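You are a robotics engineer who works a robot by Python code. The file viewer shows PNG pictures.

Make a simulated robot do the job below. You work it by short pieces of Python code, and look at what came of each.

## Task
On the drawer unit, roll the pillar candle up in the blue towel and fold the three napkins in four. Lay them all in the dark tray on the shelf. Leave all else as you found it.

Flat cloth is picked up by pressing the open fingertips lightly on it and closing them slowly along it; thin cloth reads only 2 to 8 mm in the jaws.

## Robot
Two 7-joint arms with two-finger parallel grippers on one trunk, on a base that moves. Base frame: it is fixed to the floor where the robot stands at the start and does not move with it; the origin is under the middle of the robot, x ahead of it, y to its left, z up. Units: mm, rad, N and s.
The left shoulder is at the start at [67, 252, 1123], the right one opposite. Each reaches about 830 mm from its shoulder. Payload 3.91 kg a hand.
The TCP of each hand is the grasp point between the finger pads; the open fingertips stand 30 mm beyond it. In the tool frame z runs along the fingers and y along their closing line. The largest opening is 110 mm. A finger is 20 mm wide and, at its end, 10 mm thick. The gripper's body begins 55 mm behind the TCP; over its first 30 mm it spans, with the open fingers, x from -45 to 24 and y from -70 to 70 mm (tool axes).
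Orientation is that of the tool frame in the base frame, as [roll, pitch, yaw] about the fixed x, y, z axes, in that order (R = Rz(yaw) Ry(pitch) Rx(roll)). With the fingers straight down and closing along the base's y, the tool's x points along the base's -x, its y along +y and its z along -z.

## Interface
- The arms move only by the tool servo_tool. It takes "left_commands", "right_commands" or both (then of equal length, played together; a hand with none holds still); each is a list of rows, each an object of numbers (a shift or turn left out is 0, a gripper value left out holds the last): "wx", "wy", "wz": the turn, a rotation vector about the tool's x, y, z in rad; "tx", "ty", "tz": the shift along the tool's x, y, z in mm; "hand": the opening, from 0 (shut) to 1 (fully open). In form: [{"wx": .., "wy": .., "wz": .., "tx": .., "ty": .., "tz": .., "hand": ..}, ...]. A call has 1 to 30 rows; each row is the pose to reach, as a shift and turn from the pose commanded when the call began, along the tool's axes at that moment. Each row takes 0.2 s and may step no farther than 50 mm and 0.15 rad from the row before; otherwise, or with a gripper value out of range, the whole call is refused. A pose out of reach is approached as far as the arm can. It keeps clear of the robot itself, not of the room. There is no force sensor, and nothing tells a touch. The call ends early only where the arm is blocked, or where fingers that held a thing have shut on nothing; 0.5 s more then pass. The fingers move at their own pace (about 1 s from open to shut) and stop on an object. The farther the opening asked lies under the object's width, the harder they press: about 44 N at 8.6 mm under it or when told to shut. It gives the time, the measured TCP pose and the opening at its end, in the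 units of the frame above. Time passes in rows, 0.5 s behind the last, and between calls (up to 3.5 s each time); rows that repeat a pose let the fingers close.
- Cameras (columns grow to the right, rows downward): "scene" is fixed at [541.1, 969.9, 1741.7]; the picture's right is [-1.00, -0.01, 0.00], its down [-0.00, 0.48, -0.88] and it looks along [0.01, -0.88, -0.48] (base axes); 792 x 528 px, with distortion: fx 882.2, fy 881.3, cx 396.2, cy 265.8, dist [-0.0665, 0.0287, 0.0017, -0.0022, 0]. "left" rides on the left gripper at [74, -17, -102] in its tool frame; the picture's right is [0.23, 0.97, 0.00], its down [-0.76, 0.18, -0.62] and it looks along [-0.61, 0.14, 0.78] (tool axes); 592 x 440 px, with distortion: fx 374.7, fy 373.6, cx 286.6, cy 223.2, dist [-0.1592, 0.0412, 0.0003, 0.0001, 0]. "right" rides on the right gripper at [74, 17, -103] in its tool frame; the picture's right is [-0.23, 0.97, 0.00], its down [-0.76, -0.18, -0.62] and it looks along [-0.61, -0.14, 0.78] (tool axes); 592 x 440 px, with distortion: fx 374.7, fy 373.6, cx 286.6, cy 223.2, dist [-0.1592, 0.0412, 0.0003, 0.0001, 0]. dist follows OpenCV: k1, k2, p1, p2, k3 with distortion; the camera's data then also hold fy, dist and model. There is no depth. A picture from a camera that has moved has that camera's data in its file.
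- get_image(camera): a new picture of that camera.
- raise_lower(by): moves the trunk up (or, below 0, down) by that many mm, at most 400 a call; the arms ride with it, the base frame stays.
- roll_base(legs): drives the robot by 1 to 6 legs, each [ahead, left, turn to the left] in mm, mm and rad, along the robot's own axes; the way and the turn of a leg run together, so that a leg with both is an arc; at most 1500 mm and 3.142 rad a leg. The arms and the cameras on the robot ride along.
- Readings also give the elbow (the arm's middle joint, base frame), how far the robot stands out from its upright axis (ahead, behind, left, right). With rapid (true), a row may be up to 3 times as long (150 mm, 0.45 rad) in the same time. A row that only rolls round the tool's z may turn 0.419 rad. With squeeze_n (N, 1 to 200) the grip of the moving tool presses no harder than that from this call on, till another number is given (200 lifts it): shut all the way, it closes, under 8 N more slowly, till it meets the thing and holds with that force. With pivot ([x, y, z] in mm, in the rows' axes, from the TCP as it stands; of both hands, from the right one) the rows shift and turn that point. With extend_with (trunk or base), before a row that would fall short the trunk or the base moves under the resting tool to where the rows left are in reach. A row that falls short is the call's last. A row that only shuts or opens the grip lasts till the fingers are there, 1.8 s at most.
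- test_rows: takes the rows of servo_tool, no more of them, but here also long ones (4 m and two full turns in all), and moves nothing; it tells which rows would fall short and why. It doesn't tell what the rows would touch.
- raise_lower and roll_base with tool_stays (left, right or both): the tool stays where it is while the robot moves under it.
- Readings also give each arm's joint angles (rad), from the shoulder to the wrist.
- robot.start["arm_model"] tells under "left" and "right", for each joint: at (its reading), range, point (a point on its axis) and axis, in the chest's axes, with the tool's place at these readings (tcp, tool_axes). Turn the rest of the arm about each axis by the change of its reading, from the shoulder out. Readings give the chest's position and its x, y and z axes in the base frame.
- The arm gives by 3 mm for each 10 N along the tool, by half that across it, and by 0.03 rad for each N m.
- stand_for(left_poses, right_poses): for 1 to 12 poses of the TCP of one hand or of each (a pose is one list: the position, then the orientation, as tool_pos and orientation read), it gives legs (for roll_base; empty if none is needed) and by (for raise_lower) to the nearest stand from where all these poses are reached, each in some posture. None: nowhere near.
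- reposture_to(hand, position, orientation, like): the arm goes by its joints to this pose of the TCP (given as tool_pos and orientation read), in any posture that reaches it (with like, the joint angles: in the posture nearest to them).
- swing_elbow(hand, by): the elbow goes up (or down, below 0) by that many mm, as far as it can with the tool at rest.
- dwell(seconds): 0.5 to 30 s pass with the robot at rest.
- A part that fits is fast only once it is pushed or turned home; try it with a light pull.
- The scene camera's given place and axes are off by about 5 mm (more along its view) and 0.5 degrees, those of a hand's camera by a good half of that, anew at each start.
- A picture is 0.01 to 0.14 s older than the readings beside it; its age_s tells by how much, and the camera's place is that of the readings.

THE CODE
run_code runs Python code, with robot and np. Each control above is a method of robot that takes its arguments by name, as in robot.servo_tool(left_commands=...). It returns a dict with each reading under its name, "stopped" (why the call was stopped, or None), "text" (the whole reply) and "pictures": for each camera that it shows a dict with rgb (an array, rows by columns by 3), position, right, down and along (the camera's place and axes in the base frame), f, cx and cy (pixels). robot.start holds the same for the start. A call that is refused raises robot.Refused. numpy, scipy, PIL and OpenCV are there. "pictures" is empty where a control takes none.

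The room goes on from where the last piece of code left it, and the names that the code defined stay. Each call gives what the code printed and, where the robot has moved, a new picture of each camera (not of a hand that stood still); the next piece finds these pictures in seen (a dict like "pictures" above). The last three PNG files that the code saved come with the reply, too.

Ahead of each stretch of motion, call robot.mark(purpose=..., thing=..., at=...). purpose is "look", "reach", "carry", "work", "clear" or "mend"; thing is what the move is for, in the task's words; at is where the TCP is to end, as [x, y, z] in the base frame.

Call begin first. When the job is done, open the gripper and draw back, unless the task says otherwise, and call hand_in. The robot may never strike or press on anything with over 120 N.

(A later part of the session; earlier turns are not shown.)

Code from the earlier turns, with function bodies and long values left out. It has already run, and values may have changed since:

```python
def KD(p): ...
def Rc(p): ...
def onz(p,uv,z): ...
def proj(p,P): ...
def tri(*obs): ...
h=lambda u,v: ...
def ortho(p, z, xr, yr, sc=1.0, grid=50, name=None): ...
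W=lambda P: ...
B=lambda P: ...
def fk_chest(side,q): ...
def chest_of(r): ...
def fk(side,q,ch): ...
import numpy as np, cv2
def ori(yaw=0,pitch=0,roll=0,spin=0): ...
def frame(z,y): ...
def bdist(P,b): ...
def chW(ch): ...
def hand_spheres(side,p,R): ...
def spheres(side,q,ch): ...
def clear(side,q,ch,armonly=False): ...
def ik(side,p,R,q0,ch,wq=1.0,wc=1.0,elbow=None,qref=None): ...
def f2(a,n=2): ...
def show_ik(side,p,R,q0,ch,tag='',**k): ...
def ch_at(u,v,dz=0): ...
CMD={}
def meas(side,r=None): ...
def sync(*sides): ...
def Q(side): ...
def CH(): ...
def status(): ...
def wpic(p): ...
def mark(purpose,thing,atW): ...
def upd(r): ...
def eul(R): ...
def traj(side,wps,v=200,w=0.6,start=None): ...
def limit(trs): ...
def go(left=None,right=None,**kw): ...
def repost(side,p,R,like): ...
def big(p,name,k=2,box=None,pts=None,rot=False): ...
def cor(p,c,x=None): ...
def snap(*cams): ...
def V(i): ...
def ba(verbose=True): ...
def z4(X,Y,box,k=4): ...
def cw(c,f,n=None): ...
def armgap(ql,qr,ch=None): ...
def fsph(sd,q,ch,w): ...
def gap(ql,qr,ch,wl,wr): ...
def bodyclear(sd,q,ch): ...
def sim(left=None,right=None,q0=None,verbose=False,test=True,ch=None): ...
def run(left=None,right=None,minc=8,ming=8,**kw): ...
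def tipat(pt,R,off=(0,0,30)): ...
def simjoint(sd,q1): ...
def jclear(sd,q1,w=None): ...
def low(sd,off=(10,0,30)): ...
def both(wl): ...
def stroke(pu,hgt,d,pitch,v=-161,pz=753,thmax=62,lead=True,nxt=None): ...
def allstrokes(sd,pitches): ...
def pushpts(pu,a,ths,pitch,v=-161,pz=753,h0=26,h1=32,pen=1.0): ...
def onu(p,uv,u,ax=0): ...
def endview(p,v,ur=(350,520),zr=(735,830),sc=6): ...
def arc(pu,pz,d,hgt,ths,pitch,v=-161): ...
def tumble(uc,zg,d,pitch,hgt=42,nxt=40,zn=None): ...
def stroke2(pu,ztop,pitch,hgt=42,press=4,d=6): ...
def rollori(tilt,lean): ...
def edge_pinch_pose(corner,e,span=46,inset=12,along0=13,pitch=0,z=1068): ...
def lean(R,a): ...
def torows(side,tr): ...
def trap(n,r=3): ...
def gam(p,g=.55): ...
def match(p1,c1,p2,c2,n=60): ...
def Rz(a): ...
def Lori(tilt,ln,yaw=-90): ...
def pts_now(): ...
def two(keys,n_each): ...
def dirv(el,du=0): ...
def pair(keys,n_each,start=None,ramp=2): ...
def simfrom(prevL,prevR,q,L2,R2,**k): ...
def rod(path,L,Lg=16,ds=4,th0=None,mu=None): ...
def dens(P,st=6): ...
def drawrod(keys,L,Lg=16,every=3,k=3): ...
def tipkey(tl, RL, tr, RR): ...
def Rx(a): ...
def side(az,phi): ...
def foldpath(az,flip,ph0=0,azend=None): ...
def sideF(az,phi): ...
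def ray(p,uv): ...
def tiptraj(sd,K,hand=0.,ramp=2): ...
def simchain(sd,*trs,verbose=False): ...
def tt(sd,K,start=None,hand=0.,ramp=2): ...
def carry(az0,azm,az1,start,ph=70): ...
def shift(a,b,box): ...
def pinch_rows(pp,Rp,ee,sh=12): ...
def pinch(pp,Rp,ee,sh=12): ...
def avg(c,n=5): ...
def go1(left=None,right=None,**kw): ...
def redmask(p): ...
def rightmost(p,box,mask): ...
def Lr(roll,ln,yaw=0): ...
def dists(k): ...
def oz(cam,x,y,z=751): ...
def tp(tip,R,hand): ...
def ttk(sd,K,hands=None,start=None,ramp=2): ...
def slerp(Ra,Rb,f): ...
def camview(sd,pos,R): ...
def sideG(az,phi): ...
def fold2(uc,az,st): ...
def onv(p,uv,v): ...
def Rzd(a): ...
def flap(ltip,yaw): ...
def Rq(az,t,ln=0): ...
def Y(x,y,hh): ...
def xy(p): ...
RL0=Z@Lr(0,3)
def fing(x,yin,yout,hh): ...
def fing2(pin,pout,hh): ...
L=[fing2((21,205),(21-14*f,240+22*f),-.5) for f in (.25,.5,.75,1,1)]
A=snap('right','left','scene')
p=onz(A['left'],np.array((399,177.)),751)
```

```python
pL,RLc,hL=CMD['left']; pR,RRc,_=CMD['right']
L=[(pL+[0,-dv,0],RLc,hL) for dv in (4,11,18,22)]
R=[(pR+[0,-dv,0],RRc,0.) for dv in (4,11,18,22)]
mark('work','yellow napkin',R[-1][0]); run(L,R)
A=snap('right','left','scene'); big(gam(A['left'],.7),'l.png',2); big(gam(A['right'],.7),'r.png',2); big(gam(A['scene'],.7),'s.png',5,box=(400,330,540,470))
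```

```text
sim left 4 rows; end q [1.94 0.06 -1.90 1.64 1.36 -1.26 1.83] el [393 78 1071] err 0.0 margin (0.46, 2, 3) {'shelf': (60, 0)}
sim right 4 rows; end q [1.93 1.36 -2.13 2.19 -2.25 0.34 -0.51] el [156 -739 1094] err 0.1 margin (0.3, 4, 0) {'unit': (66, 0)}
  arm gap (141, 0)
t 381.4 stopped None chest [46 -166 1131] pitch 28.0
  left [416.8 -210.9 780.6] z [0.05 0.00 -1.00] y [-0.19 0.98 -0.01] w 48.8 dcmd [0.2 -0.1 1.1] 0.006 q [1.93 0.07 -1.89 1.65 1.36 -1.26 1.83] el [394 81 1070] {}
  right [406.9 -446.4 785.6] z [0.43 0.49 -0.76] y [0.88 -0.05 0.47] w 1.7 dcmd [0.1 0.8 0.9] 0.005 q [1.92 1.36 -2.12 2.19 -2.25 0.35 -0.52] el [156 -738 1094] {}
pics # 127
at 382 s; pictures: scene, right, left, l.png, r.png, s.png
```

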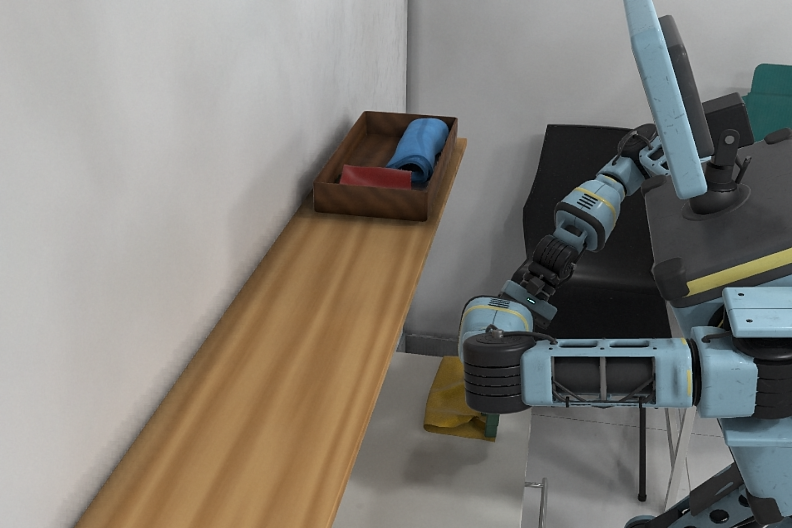

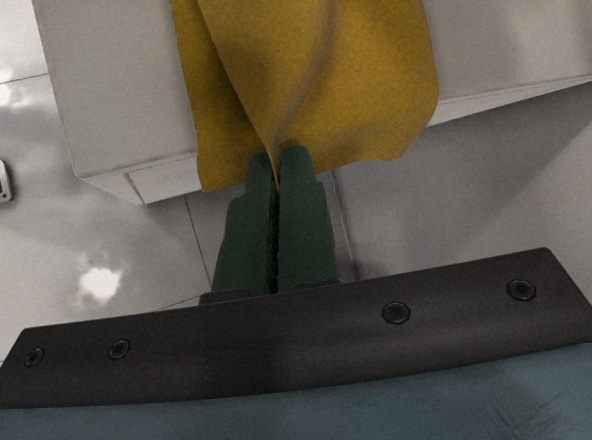

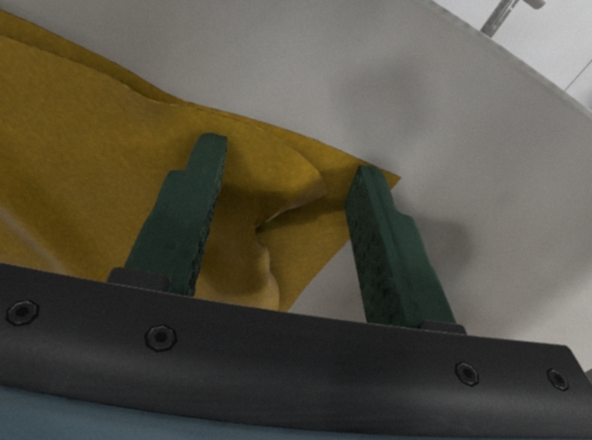

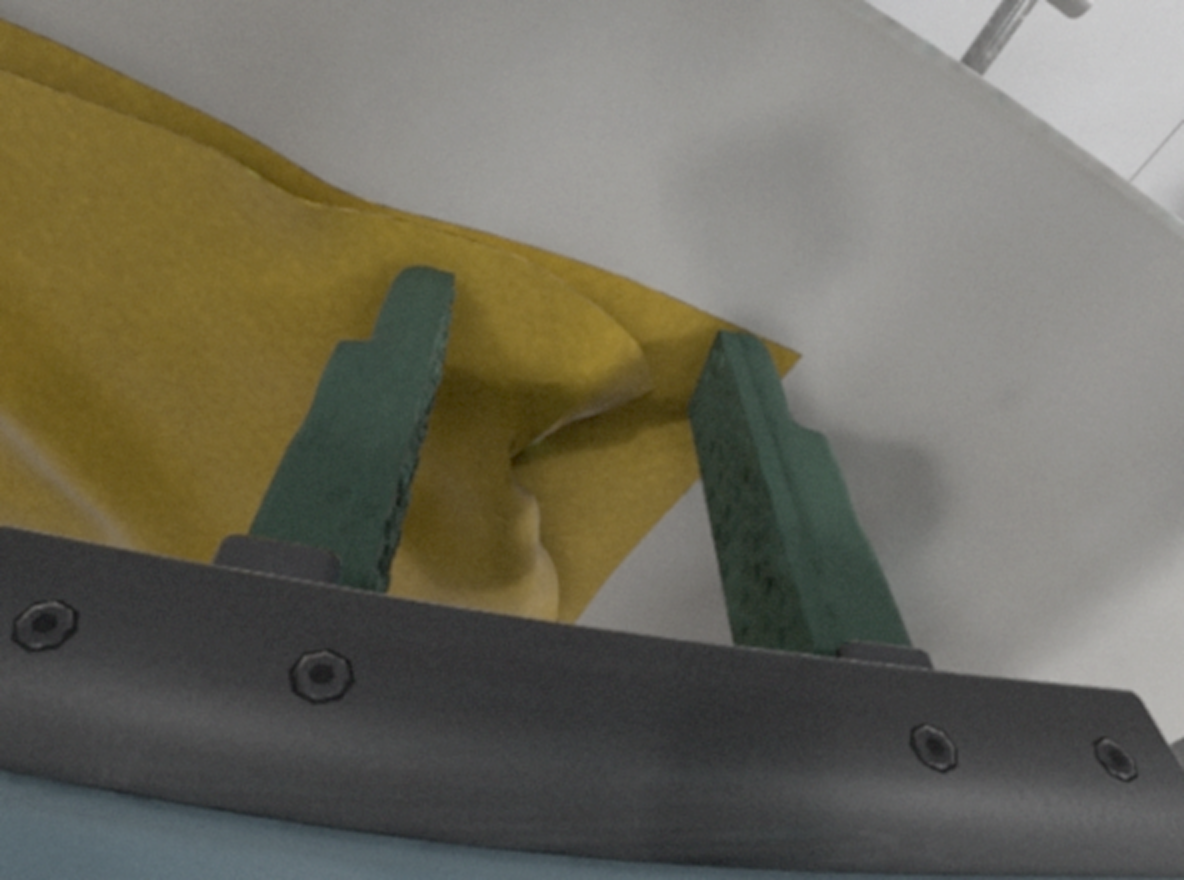

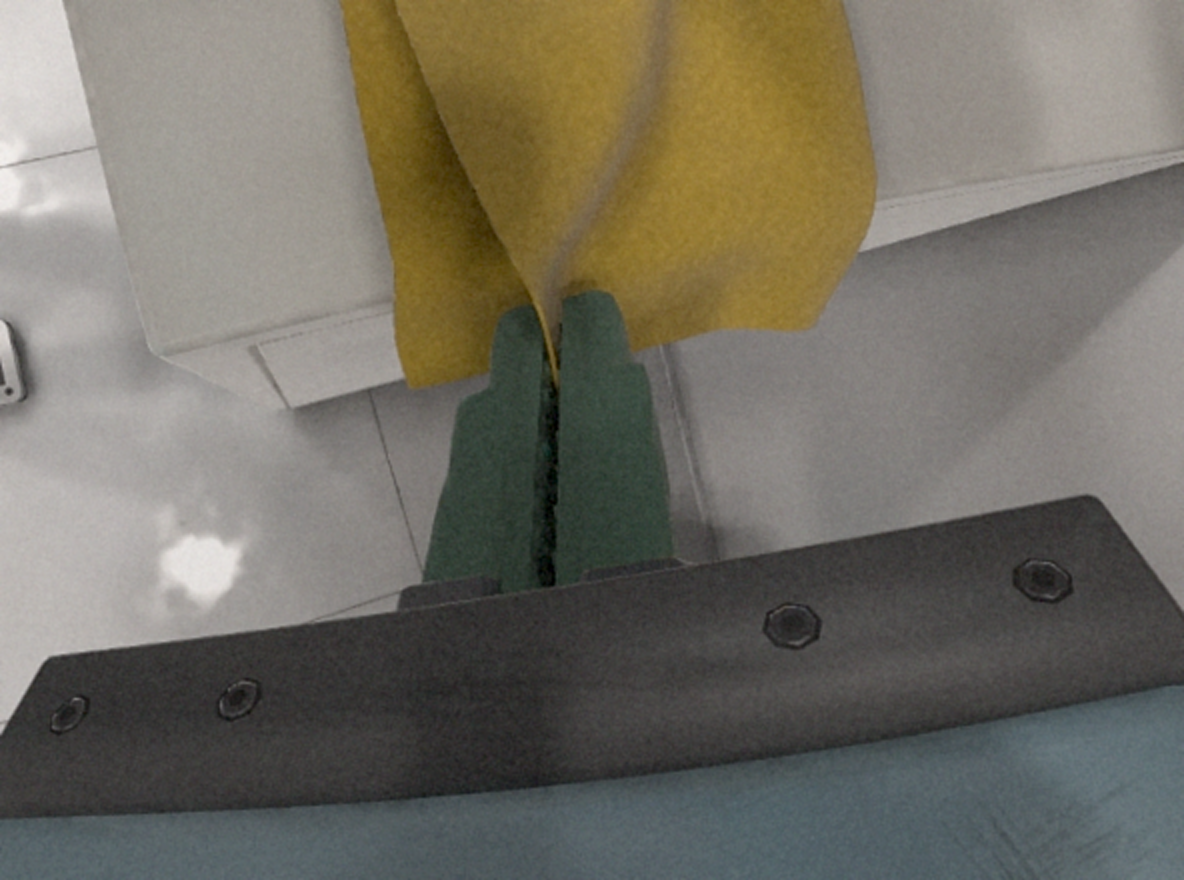

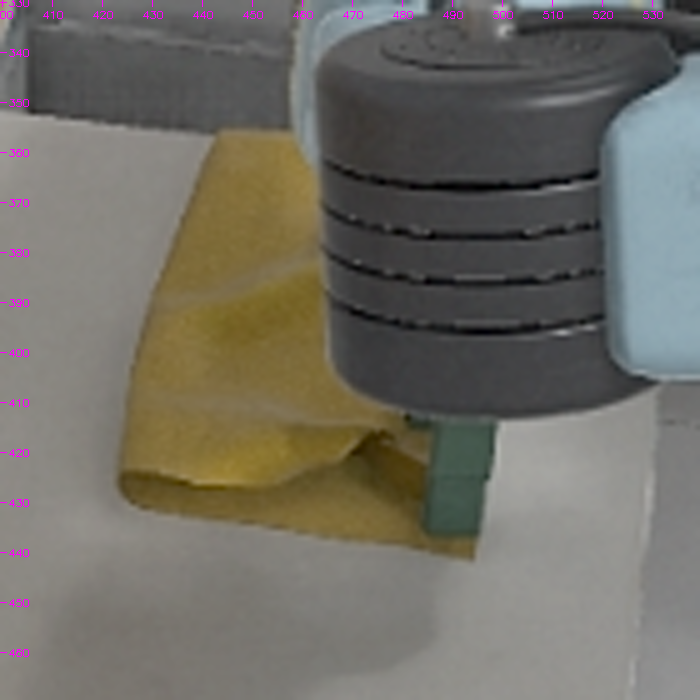

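```python
pL,RLc,hL=CMD['left']; pR,R0,_=CMD['right']; tR=pR+R0@[0,0,30]; tL=pL+RLc@[0,0,30]
L=[tp(tL+[0,0,4],RLc,hL),tp(tL+[0,0,14],RLc,hL),tp(tL+[-1,1,28],RLc,hL),tp(tL+[-2,4,45],Lr(0,4,8),hL),tp(tL+[-4,9,62],Lr(0,5,6),hL),tp(tL+[-6,16,78],Lr(0,6,3),hL),tp(tL+[-7,22,88],Lr(0,6,0),hL)]
R=[tp(tR+[0,0,3],R0,.1),tp(tR+[0,0,6],R0,.2),tp(tR+[0,0,8],R0,.3),tp(tR+[0,0,8],R0,.3),tp(tR+[-6,-11,18],R0,.3),tp(tR+[-9,-31,30],Rzd(-3)@rollori(34,26),.35),tp(tR+[-7,-49,35],Rzd(-3)@rollori(39,24),.4)]
mark('clear','yellow napkin',R[-1][0]); run(L,R)
A=snap('right','left','scene'); big(gam(A['left'],.7),'l.png',2); big(gam(A['right'],.7),'r.png',2); big(gam(A['scene'],.7),'s.png',5,box=(400,330,540,470))
```

```text
sim left 7 rows; end q [2.10 0.16 -1.81 1.86 1.43 -1.35 1.72] el [396 111 1128] err 0.0 margin (0.47, 2, 0) {'shelf': (56, 2)}
sim right 7 rows; end q [2.00 1.53 -2.08 2.08 -1.16 0.45 -1.59] el [103 -750 1105] err 0.5 margin (0.29, 4, 4) {'unit': (78, 0)}
  arm gap (139, 2)
t 384.0 stopped None chest [46 -166 1132] pitch 28.0
  left [407.8 -188.1 867.2] z [0.10 -0.00 -0.99] y [-0.00 1.00 -0.00] w 48.8 dcmd [-0.2 0.5 -0.1] 0.004 q [2.10 0.17 -1.81 1.86 1.44 -1.35 1.72] el [396 112 1128] {}
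  right [402.2 -500.2 818.7] z [0.35 0.61 -0.71] y [0.91 -0.05 0.41] w 43.9 dcmd [0.1 -0.4 0.4] 0.002 q [2.05 1.53 -2.13 2.08 -1.14 0.45 -1.61] el [104 -750 1107] {}
pics # 128
at 384 s; pictures: scene, right, left, l.png, r.png, s.png
```

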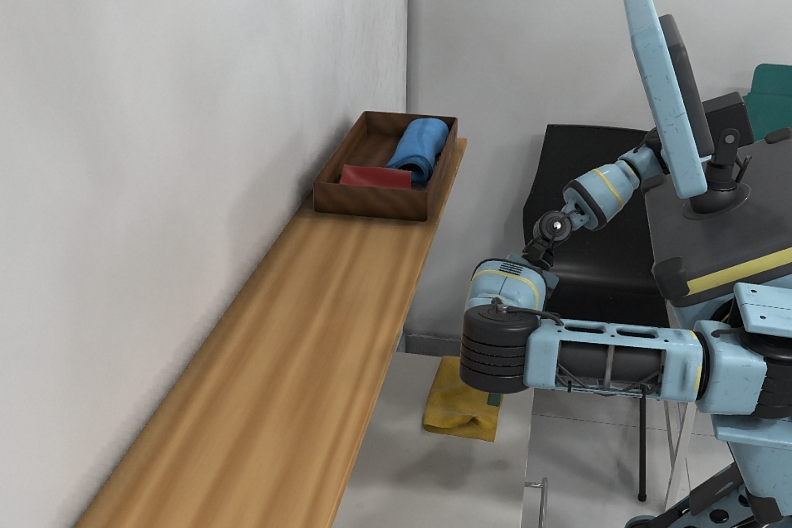

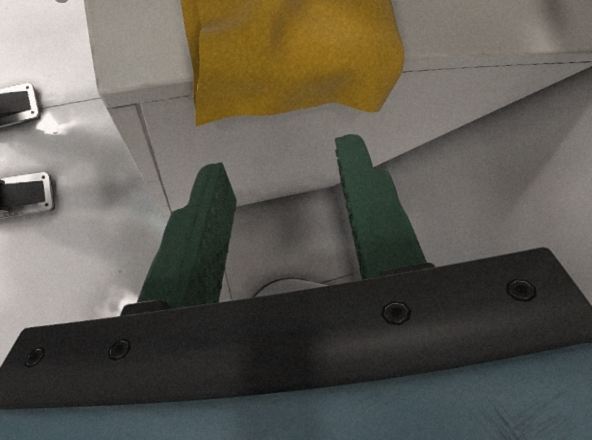

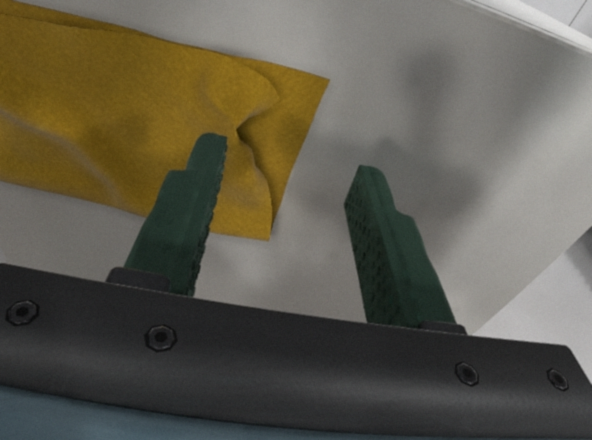

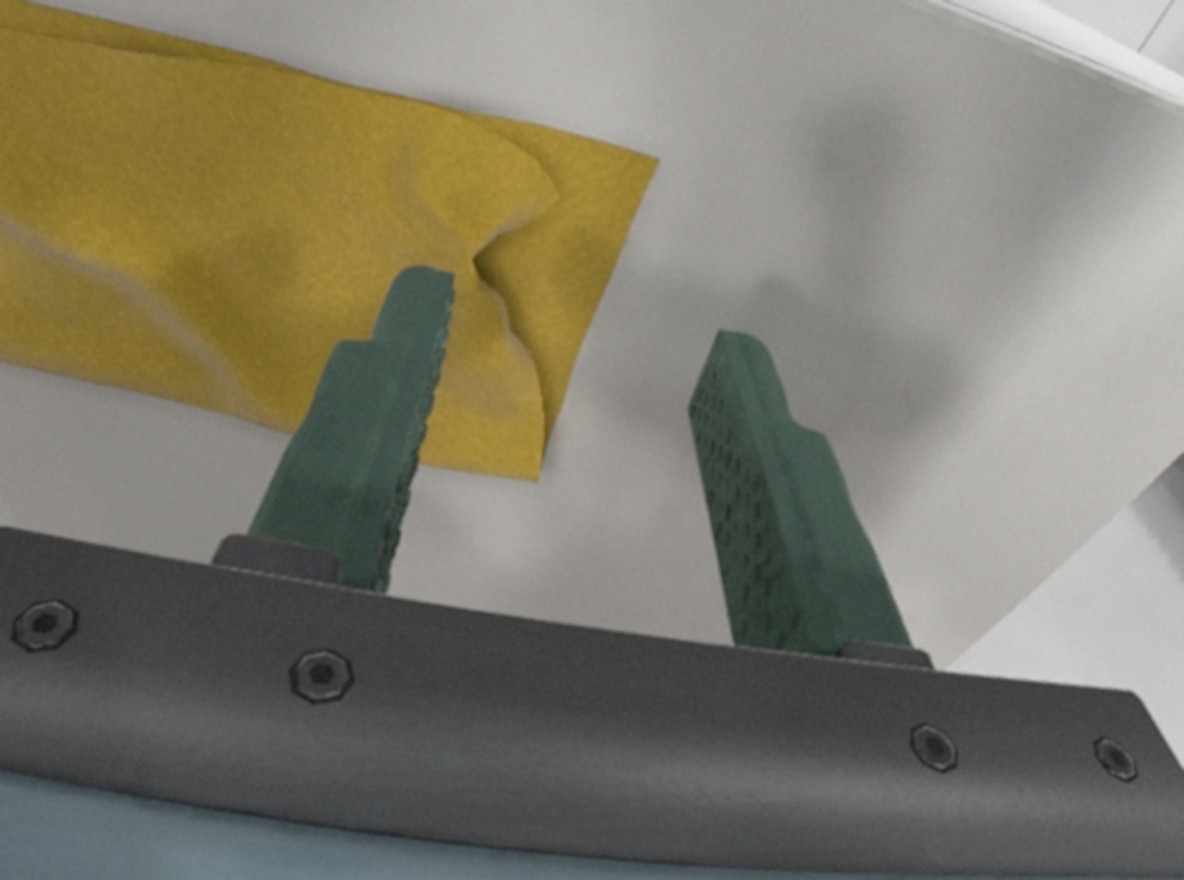

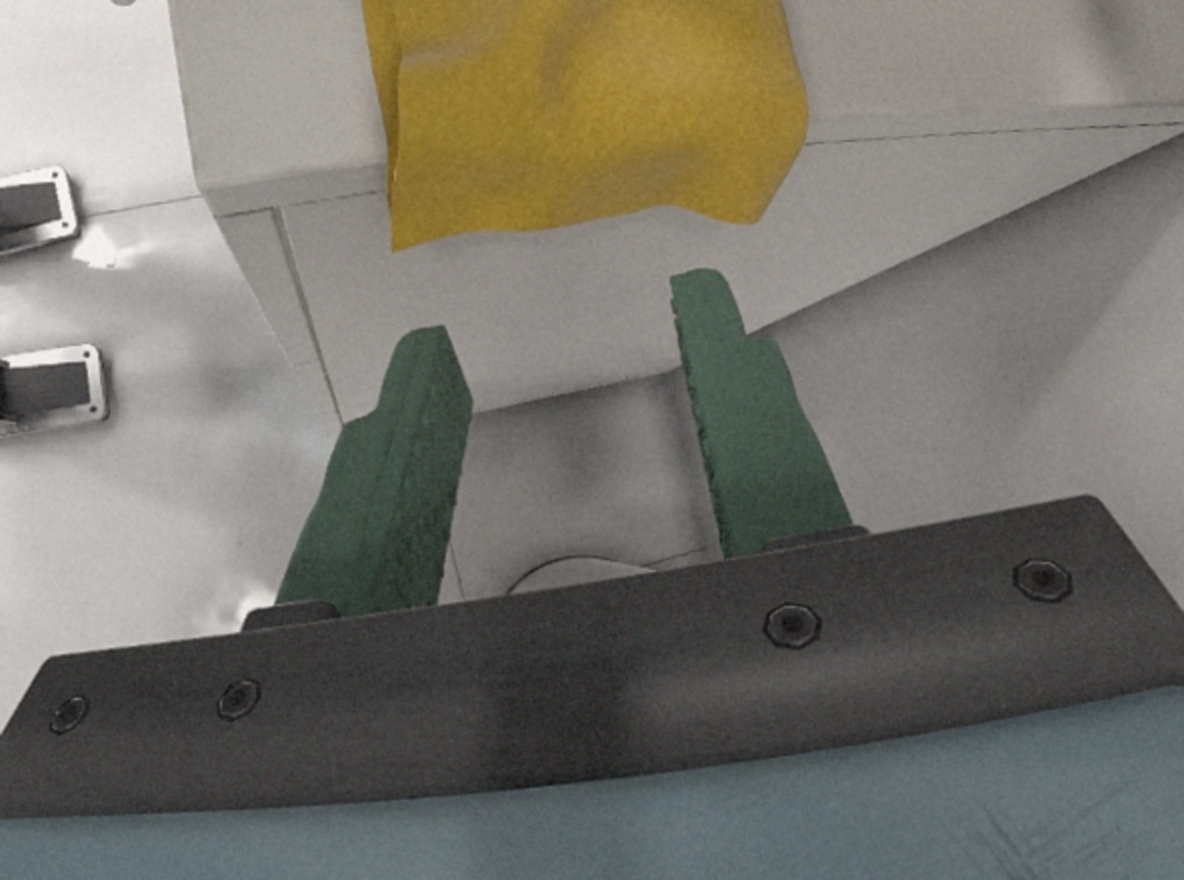

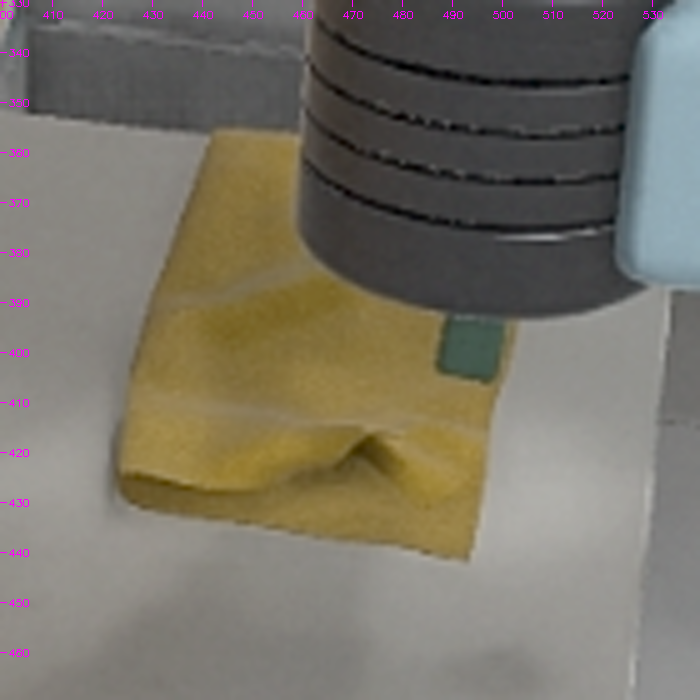

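```python
pl=avg('left'); ps=avg('scene')
big(gam(pl,.8),'l.png',6,box=(170,50,350,210)); big(gam(ps,.7),'s.png',10,box=(415,395,510,450))
print('low corner',tri((pl,(330,79)),(ps,(493.5,442))))
print('apex',tri((pl,(237.5,130)),(ps,(473.5,416.5))))
print('top corner',onz(pl,np.array((280,99.)),753),proj(ps,onz(pl,np.array((280,99.)),753)))
for px in ((255,113),(250,148),(258,168),(270,190),(272,215),(270,240)): print(px,[np.round(onz(pl,np.array(px,float),z)) for z in (753,763)])
for n,(c,x,y,z) in dict(Rtop=('right',392,251,735),Rhem=('right',386,160,747),Rhem2=('right',362,0,748),Rtop2=('right',400,60,752),Rf=('right',808,115,748),Rf2=('right',782,0,752)).items(): print(n,oz(c,x,y,z))
```

```text
pics # 129
pics # 130
low corner (array([ 407.1, -168. ,  746.8]), [1.5, 1.5])
apex (array([ 447.2, -214.4,  759.4]), [2.8, 2.8])
top corner [ 421.8 -193.   753. ] [487.4 429.6]
(255, 113) [array([ 434., -205.,  753.]), array([ 429., -205.,  763.])]
(250, 148) [array([ 459., -204.,  753.]), array([ 452., -204.,  763.])]
(258, 168) [array([ 473., -196.,  753.]), array([ 466., -197.,  763.])]
(270, 190) [array([ 490., -185.,  753.]), array([ 481., -186.,  763.])]
(272, 215) [array([ 513., -179.,  753.]), array([ 503., -180.,  763.])]
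(270, 240) [array([ 540., -175.,  753.]), array([ 529., -176.,  763.])]
Rtop [ 389.  -439.5  735. ]
Rhem [ 391.4 -418.   747. ]
Rhem2 [ 393.7 -369.8  748. ]
Rtop2 [ 400.  -392.1  752. ]
Rf [ 524.7 -417.6  748. ]
Rf2 [ 524.8 -378.8  752. ]
at 384 s; pictures: l.png, s.png
```

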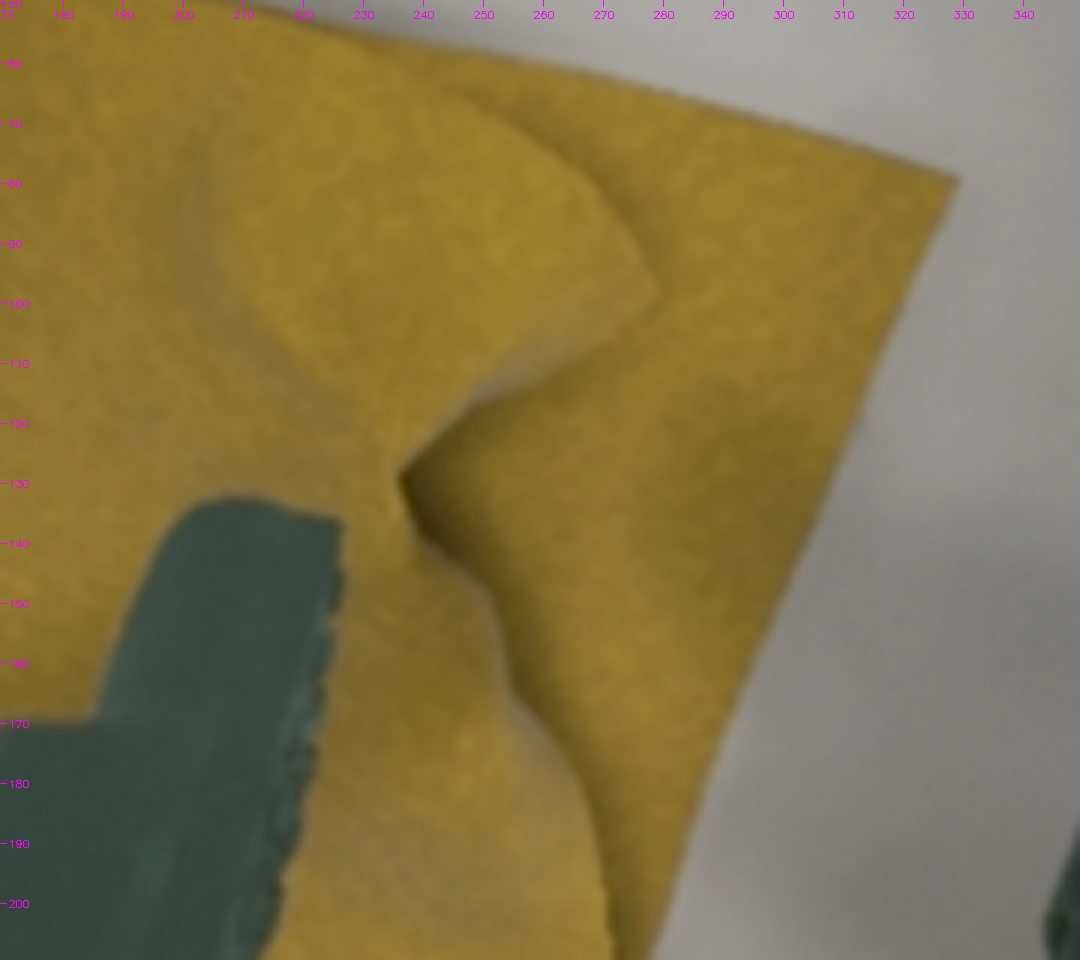

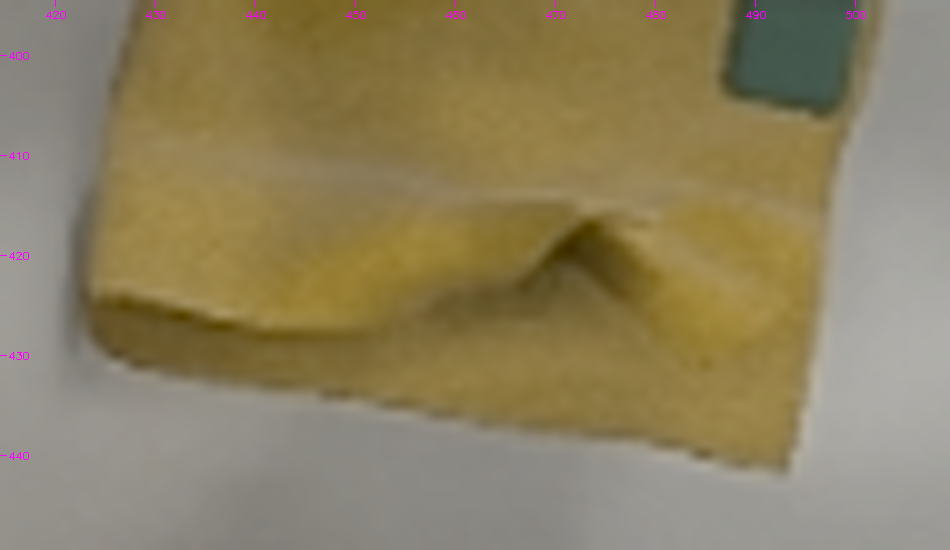

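```python
uc=457; az2=74; Rb=sideF(az2,0); Ra=CMD['right'][1]
R=ttk('right',[((428,-494,778),slerp(Ra,Rb,.45),8),((uc-12,-466,736),Rb,10)],hands=(.42,.58,.58))
mark('reach','yellow napkin',R[-1][0])
run(None,R)
A=snap('right','left','scene'); big(gam(A['right'],.7),'r.png',2)
```

```text
sim right 18 rows; end q [1.47 1.00 -2.06 1.18 0.51 1.32 -1.09] el [223 -684 999] err 0.1 margin (0.43, 3, 0) {}
  arm gap (233, 0)
t 388.1 stopped None chest [46 -166 1132] pitch 28.0
  left [408.1 -188.3 866.9] z [0.10 -0.00 -0.99] y [-0.00 1.00 -0.00] w 48.8 dcmd [0.0 0.2 -0.4] 0.006 q [2.10 0.17 -1.81 1.86 1.44 -1.35 1.72] el [396 111 1128] {}
  right [437.0 -494.7 736.0] z [0.28 0.96 -0.00] y [-0.00 -0.00 -1.00] w 63.7 dcmd [0.3 0.1 0.0] 0.004 q [1.45 1.01 -2.03 1.19 0.49 1.31 -1.08] el [221 -687 998] {}
pics # 131
at 388 s; pictures: scene, right, r.png
```

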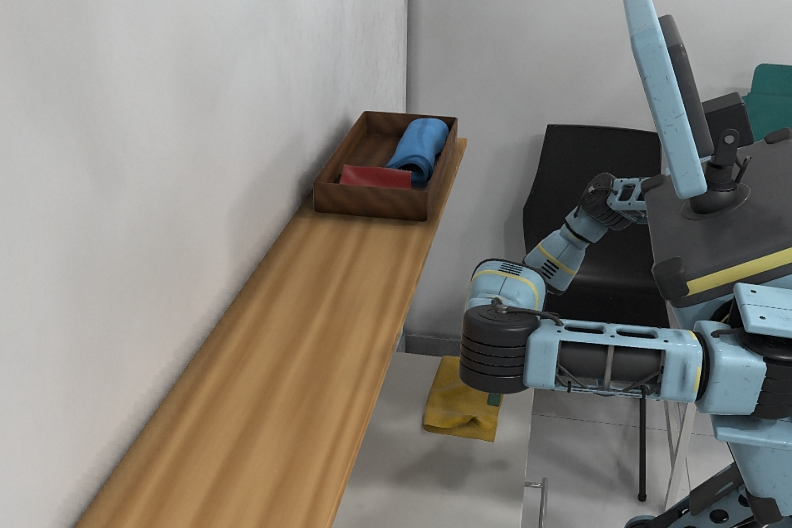

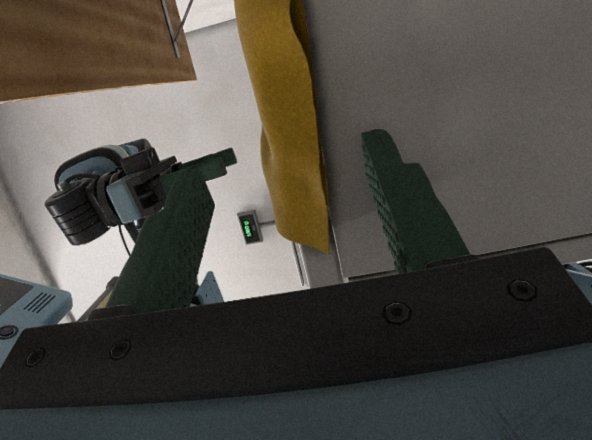

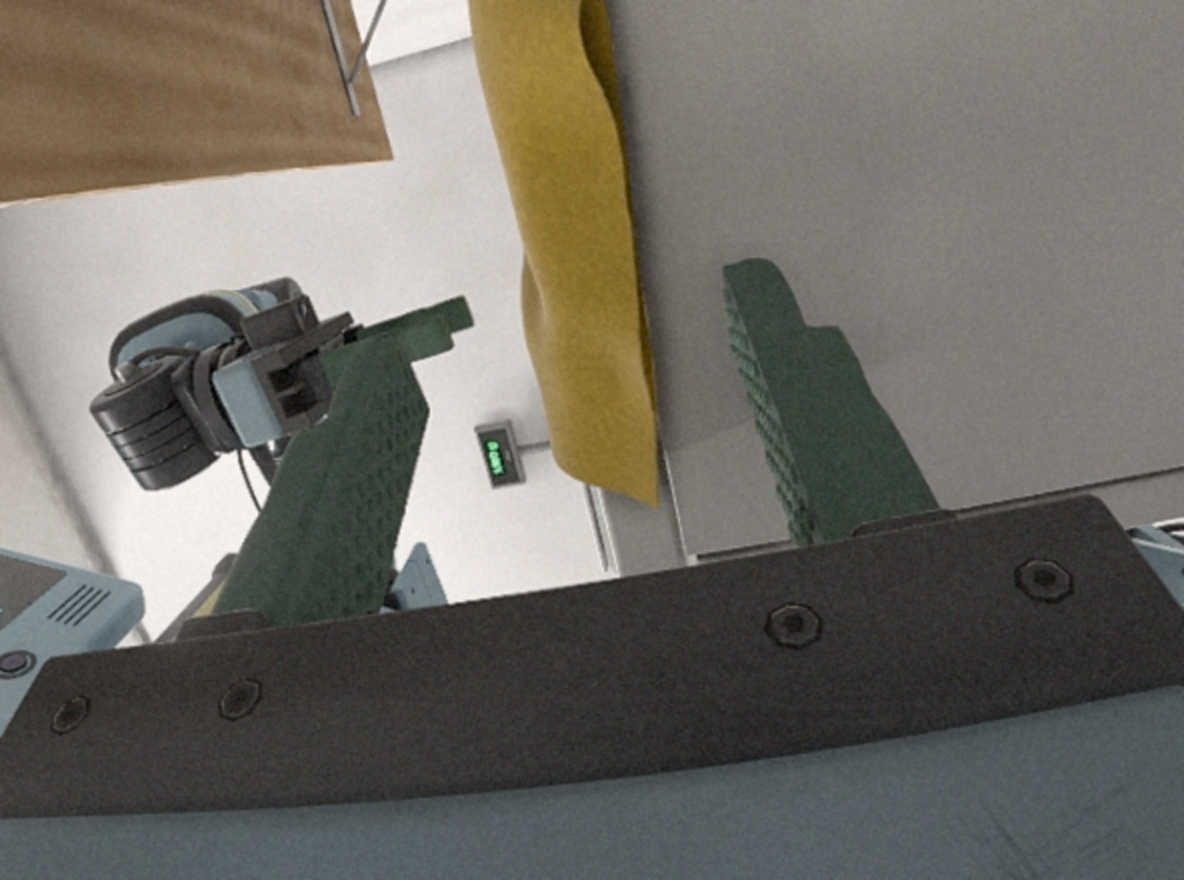

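```python
pr=avg('right'); big(gam(pr,.55),'r.png',5,box=(230,0,380,290))
for n,px in dict(low1=(612,30),low2=(624,130),top2=(630,210),top3=(640,300),low3=(655,400),topc=(657,508),edge=(592,490),seam=(680,530)).items():
    print(n,[np.round(onv(A['right'],h(*px),v)).tolist() for v in (-412,-425,-435)])
print(tri((A['right'],h(657,508)),(V(128)['right'],h(392,251))))
print(tri((A['right'],h(581,25)),(V(128)['right'],h(668,206))))
print(tri((A['right'],h(641,330)),(V(128)['right'],h(500,229))))
```

```text
pics # 132
low1 [[506.0, -412.0, 713.0], [505.0, -425.0, 713.0], [503.0, -435.0, 713.0]]
low2 [[482.0, -412.0, 715.0], [482.0, -425.0, 715.0], [482.0, -435.0, 715.0]]
top2 [[462.0, -412.0, 718.0], [463.0, -425.0, 718.0], [464.0, -435.0, 717.0]]
top3 [[438.0, -412.0, 720.0], [441.0, -425.0, 720.0], [443.0, -435.0, 719.0]]
low3 [[409.0, -412.0, 721.0], [414.0, -425.0, 721.0], [417.0, -435.0, 721.0]]
topc [[375.0, -412.0, 727.0], [382.0, -425.0, 726.0], [387.0, -435.0, 726.0]]
edge [[385.0, -412.0, 745.0], [391.0, -425.0, 743.0], [396.0, -435.0, 742.0]]
seam [[366.0, -412.0, 721.0], [374.0, -425.0, 721.0], [379.0, -435.0, 721.0]]
(array([ 389.1, -437. ,  725.8]), [0.9, 0.9])
(array([ 496.5, -431.7,  715.1]), [10.7, 10.7])
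(array([ 429.7, -431.3,  719.2]), [5.0, 5.0])
at 388 s; pictures: r.png
```

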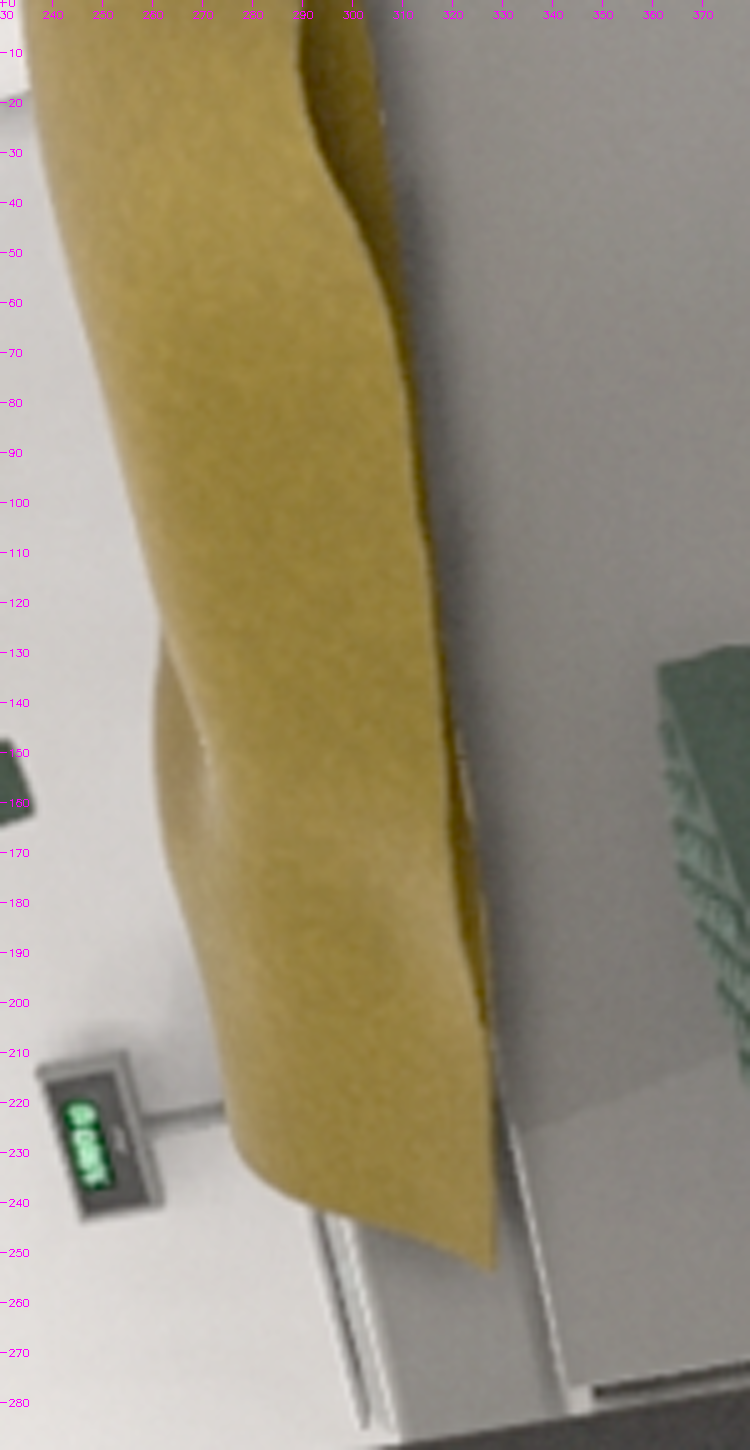

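```python
def sc(v,zf,w,du=0): return tp((uc+du,v,zf+w/2),Rb,w/110)
R=[sc(-443,705,63,-6),sc(-423,705,63,-1),sc(-416.5,707,61),sc(-416.5,715,54),sc(-422,724,45),sc(-428,732,37),sc(-431,741,31),sc(-431,750,26),sc(-424,751,24),sc(-419,751,23)]
run(None,R)
A=snap('right'); big(gam(A['right'],.55),'r.png',4,box=(180,0,420,290))
```

```text
sim right 10 rows; end q [1.53 1.03 -2.02 1.37 0.49 1.14 -1.08] el [225 -689 1012] err 0.0 margin (0.54, 3, 0) {'unit': (77, 3)}
  arm gap (203, 3)
t 390.5 stopped None chest [46 -166 1132] pitch 28.0
  left [408.0 -188.2 866.8] z [0.10 -0.00 -0.99] y [-0.00 1.00 -0.00] w 48.8 dcmd [-0.1 0.3 -0.5] 0.006 q [2.09 0.17 -1.81 1.86 1.44 -1.35 1.72] el [396 111 1128] {}
  right [449.0 -447.4 763.0] z [0.28 0.96 -0.00] y [-0.00 -0.00 -1.00] w 22.8 dcmd [0.3 0.4 0.5] 0.001 q [1.52 1.03 -2.02 1.37 0.49 1.14 -1.09] el [225 -690 1013] {}
pics # 133
at 390 s; pictures: scene, right, r.png
```

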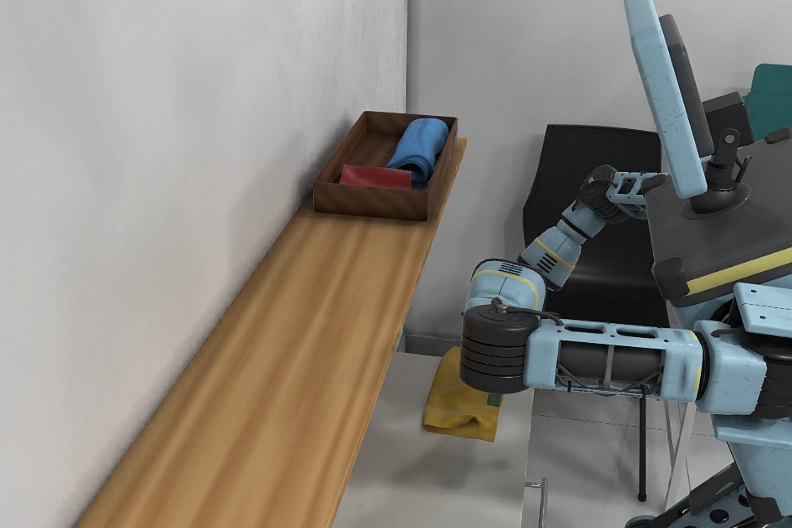

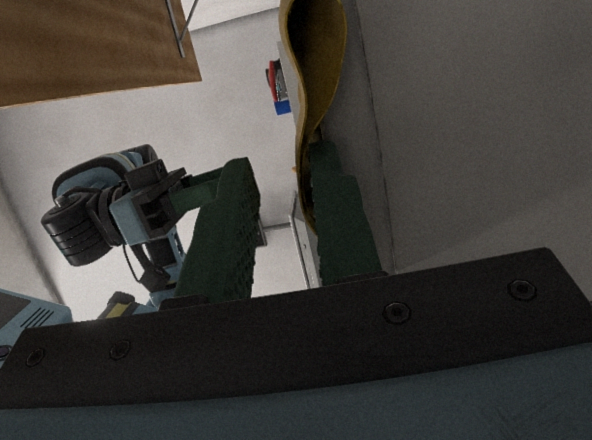

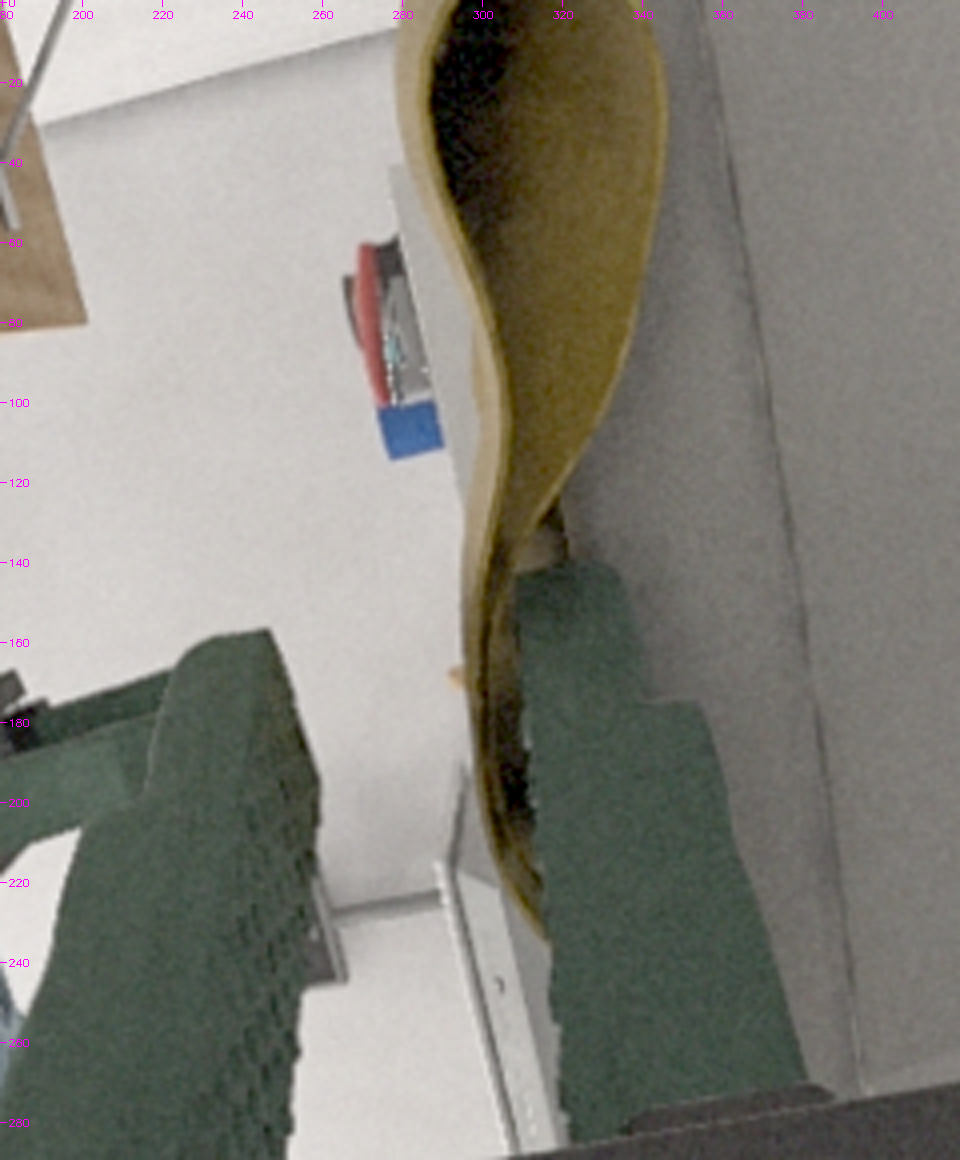

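```python
R=[sc(-419,751,12),tp((uc,-419,751),Rb,0),tp((uc,-419,750),Rb,0)]
RLs=Lr(0,3)
L=ttk('left',[((436,-228,785),RLs,3),((440,-235,757),RLs,2)],hands=(.3,.03,0.))
L+=[tp((440,-235,750),RLs,0)]
R+=[R[-1]]*(len(L)-len(R))
mark('mend','yellow napkin',L[-1][0]); run(L,R)
A=snap('right','left'); big(gam(A['right'],.55),'r.png',3,box=(180,0,420,290)); big(gam(A['left'],.7),'l.png',2)
```

```text
sim left 6 rows; end q [1.92 -0.01 -1.88 1.50 1.40 -1.25 1.56] el [392 55 1069] err 0.0 margin (0.39, 2, 5) {'shelf': (43, 2)}
sim right 6 rows; end q [1.50 1.00 -2.02 1.32 0.50 1.17 -1.10] el [229 -683 1004] err 0.0 margin (0.55, 3, 5) {'unit': (79, 0)}
  arm gap (142, 5)
t 392.1 stopped None chest [46 -166 1133] pitch 27.9
  left [438.3 -235.2 780.7] z [0.05 0.00 -1.00] y [0.01 1.00 0.00] w 0.0 dcmd [-0.2 -0.2 0.7] 0.005 q [1.92 -0.01 -1.88 1.50 1.40 -1.25 1.56] el [391 55 1069] {'shelf': 50}
  right [449.0 -447.2 750.4] z [0.28 0.96 -0.00] y [-0.00 -0.00 -1.00] w 2.3 dcmd [0.3 0.6 0.4] 0.001 q [1.49 1.00 -2.01 1.32 0.50 1.16 -1.10] el [228 -683 1004] {}
pics # 134
at 392 s; pictures: scene, right, left, r.png, l.png
```

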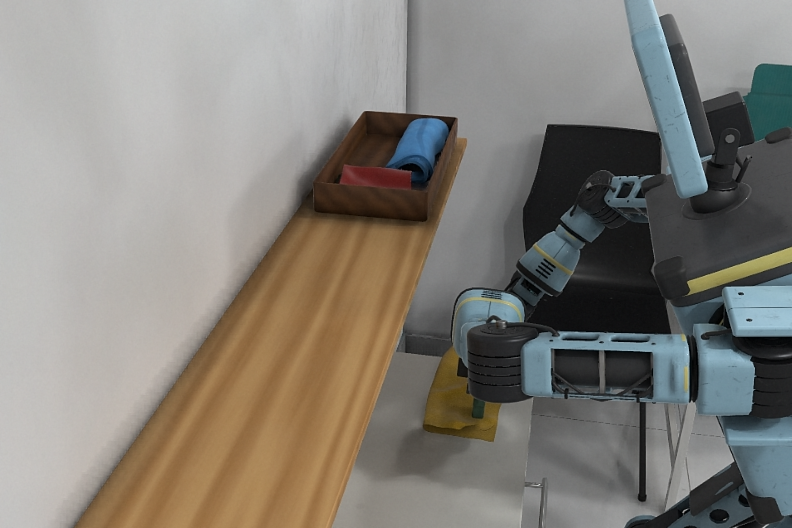

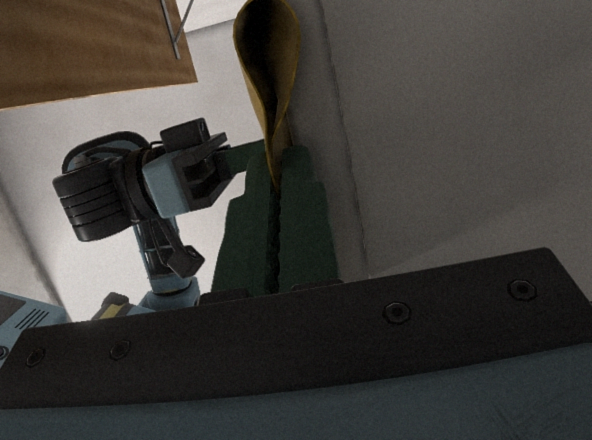

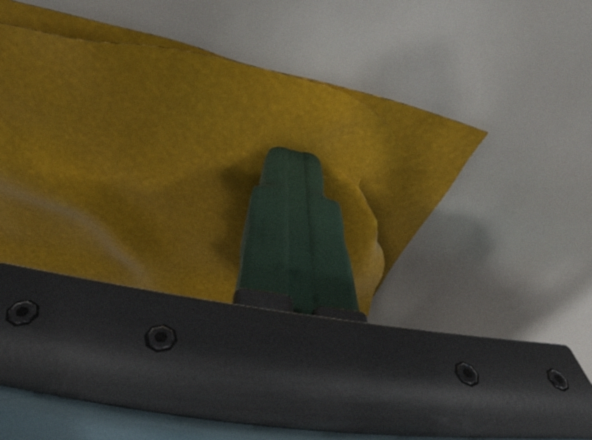

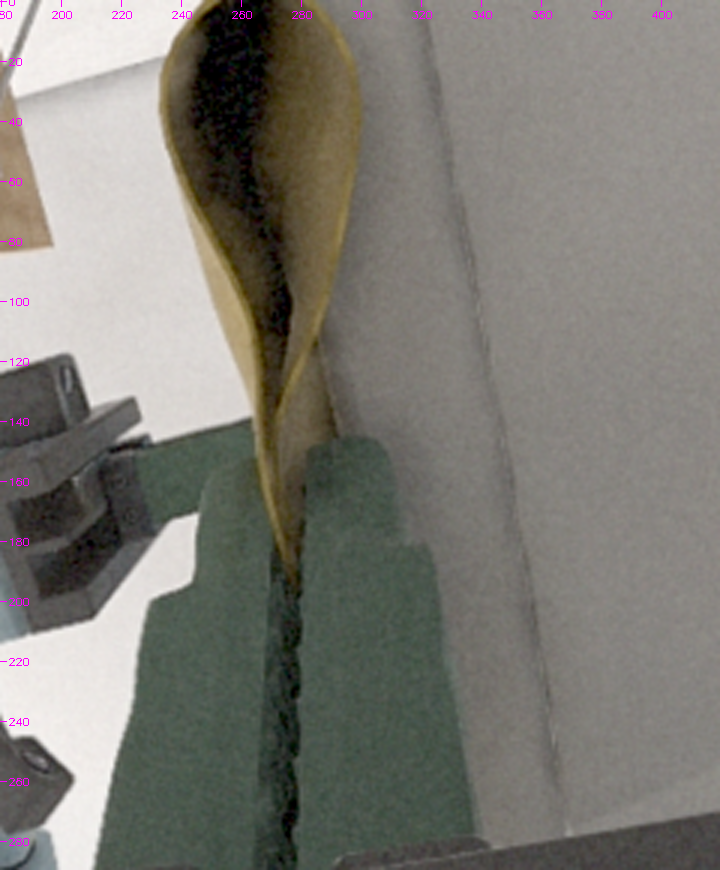

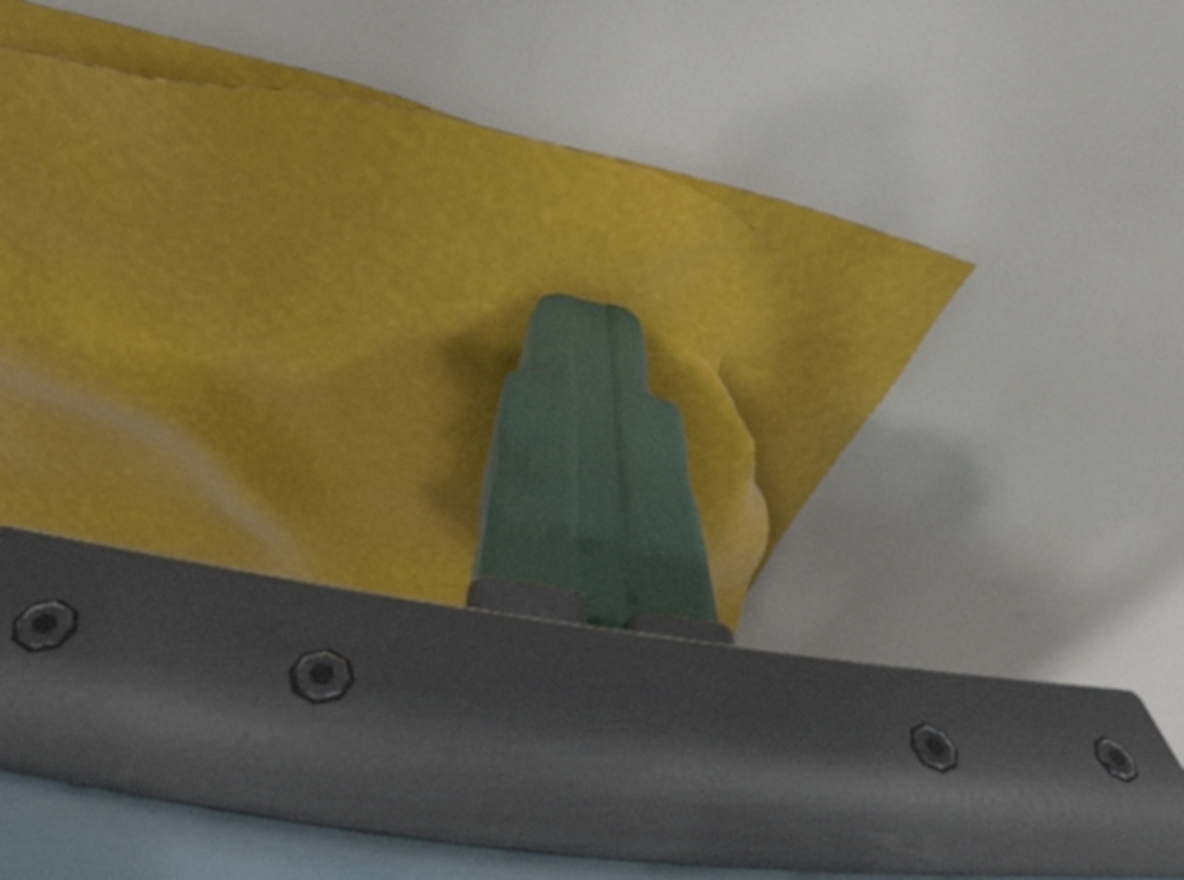

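```python
L=[tp((440-4*f,-235+33*f,750),RLs,0) for f in (.15,.4,.65,.88,1)]
run(L,None)
A=snap('left','scene'); big(gam(A['left'],.7),'l.png',2); big(gam(A['scene'],.7),'s.png',8,box=(405,395,520,460))
```

```text
sim left 5 rows; end q [1.94 0.09 -1.90 1.61 1.37 -1.24 1.58] el [393 87 1073] err 0.0 margin (0.41, 2, 0) {'shelf': (50, 0)}
  arm gap (145, 0)
t 393.3 stopped None chest [46 -166 1133] pitch 27.9
  left [434.6 -203.7 781.0] z [0.05 -0.01 -1.00] y [0.00 1.00 -0.01] w 0.0 dcmd [0.2 -1.7 1.0] 0.007 q [1.93 0.09 -1.89 1.61 1.37 -1.25 1.58] el [394 88 1072] {'shelf': 52}
  right [448.8 -446.0 750.3] z [0.28 0.96 -0.00] y [-0.00 -0.00 -1.00] w 2.3 dcmd [0.1 1.8 0.3] 0.001 q [1.49 1.00 -2.01 1.32 0.50 1.16 -1.10] el [228 -683 1004] {}
pics # 135
at 393 s; pictures: scene, left, l.png, s.png
```

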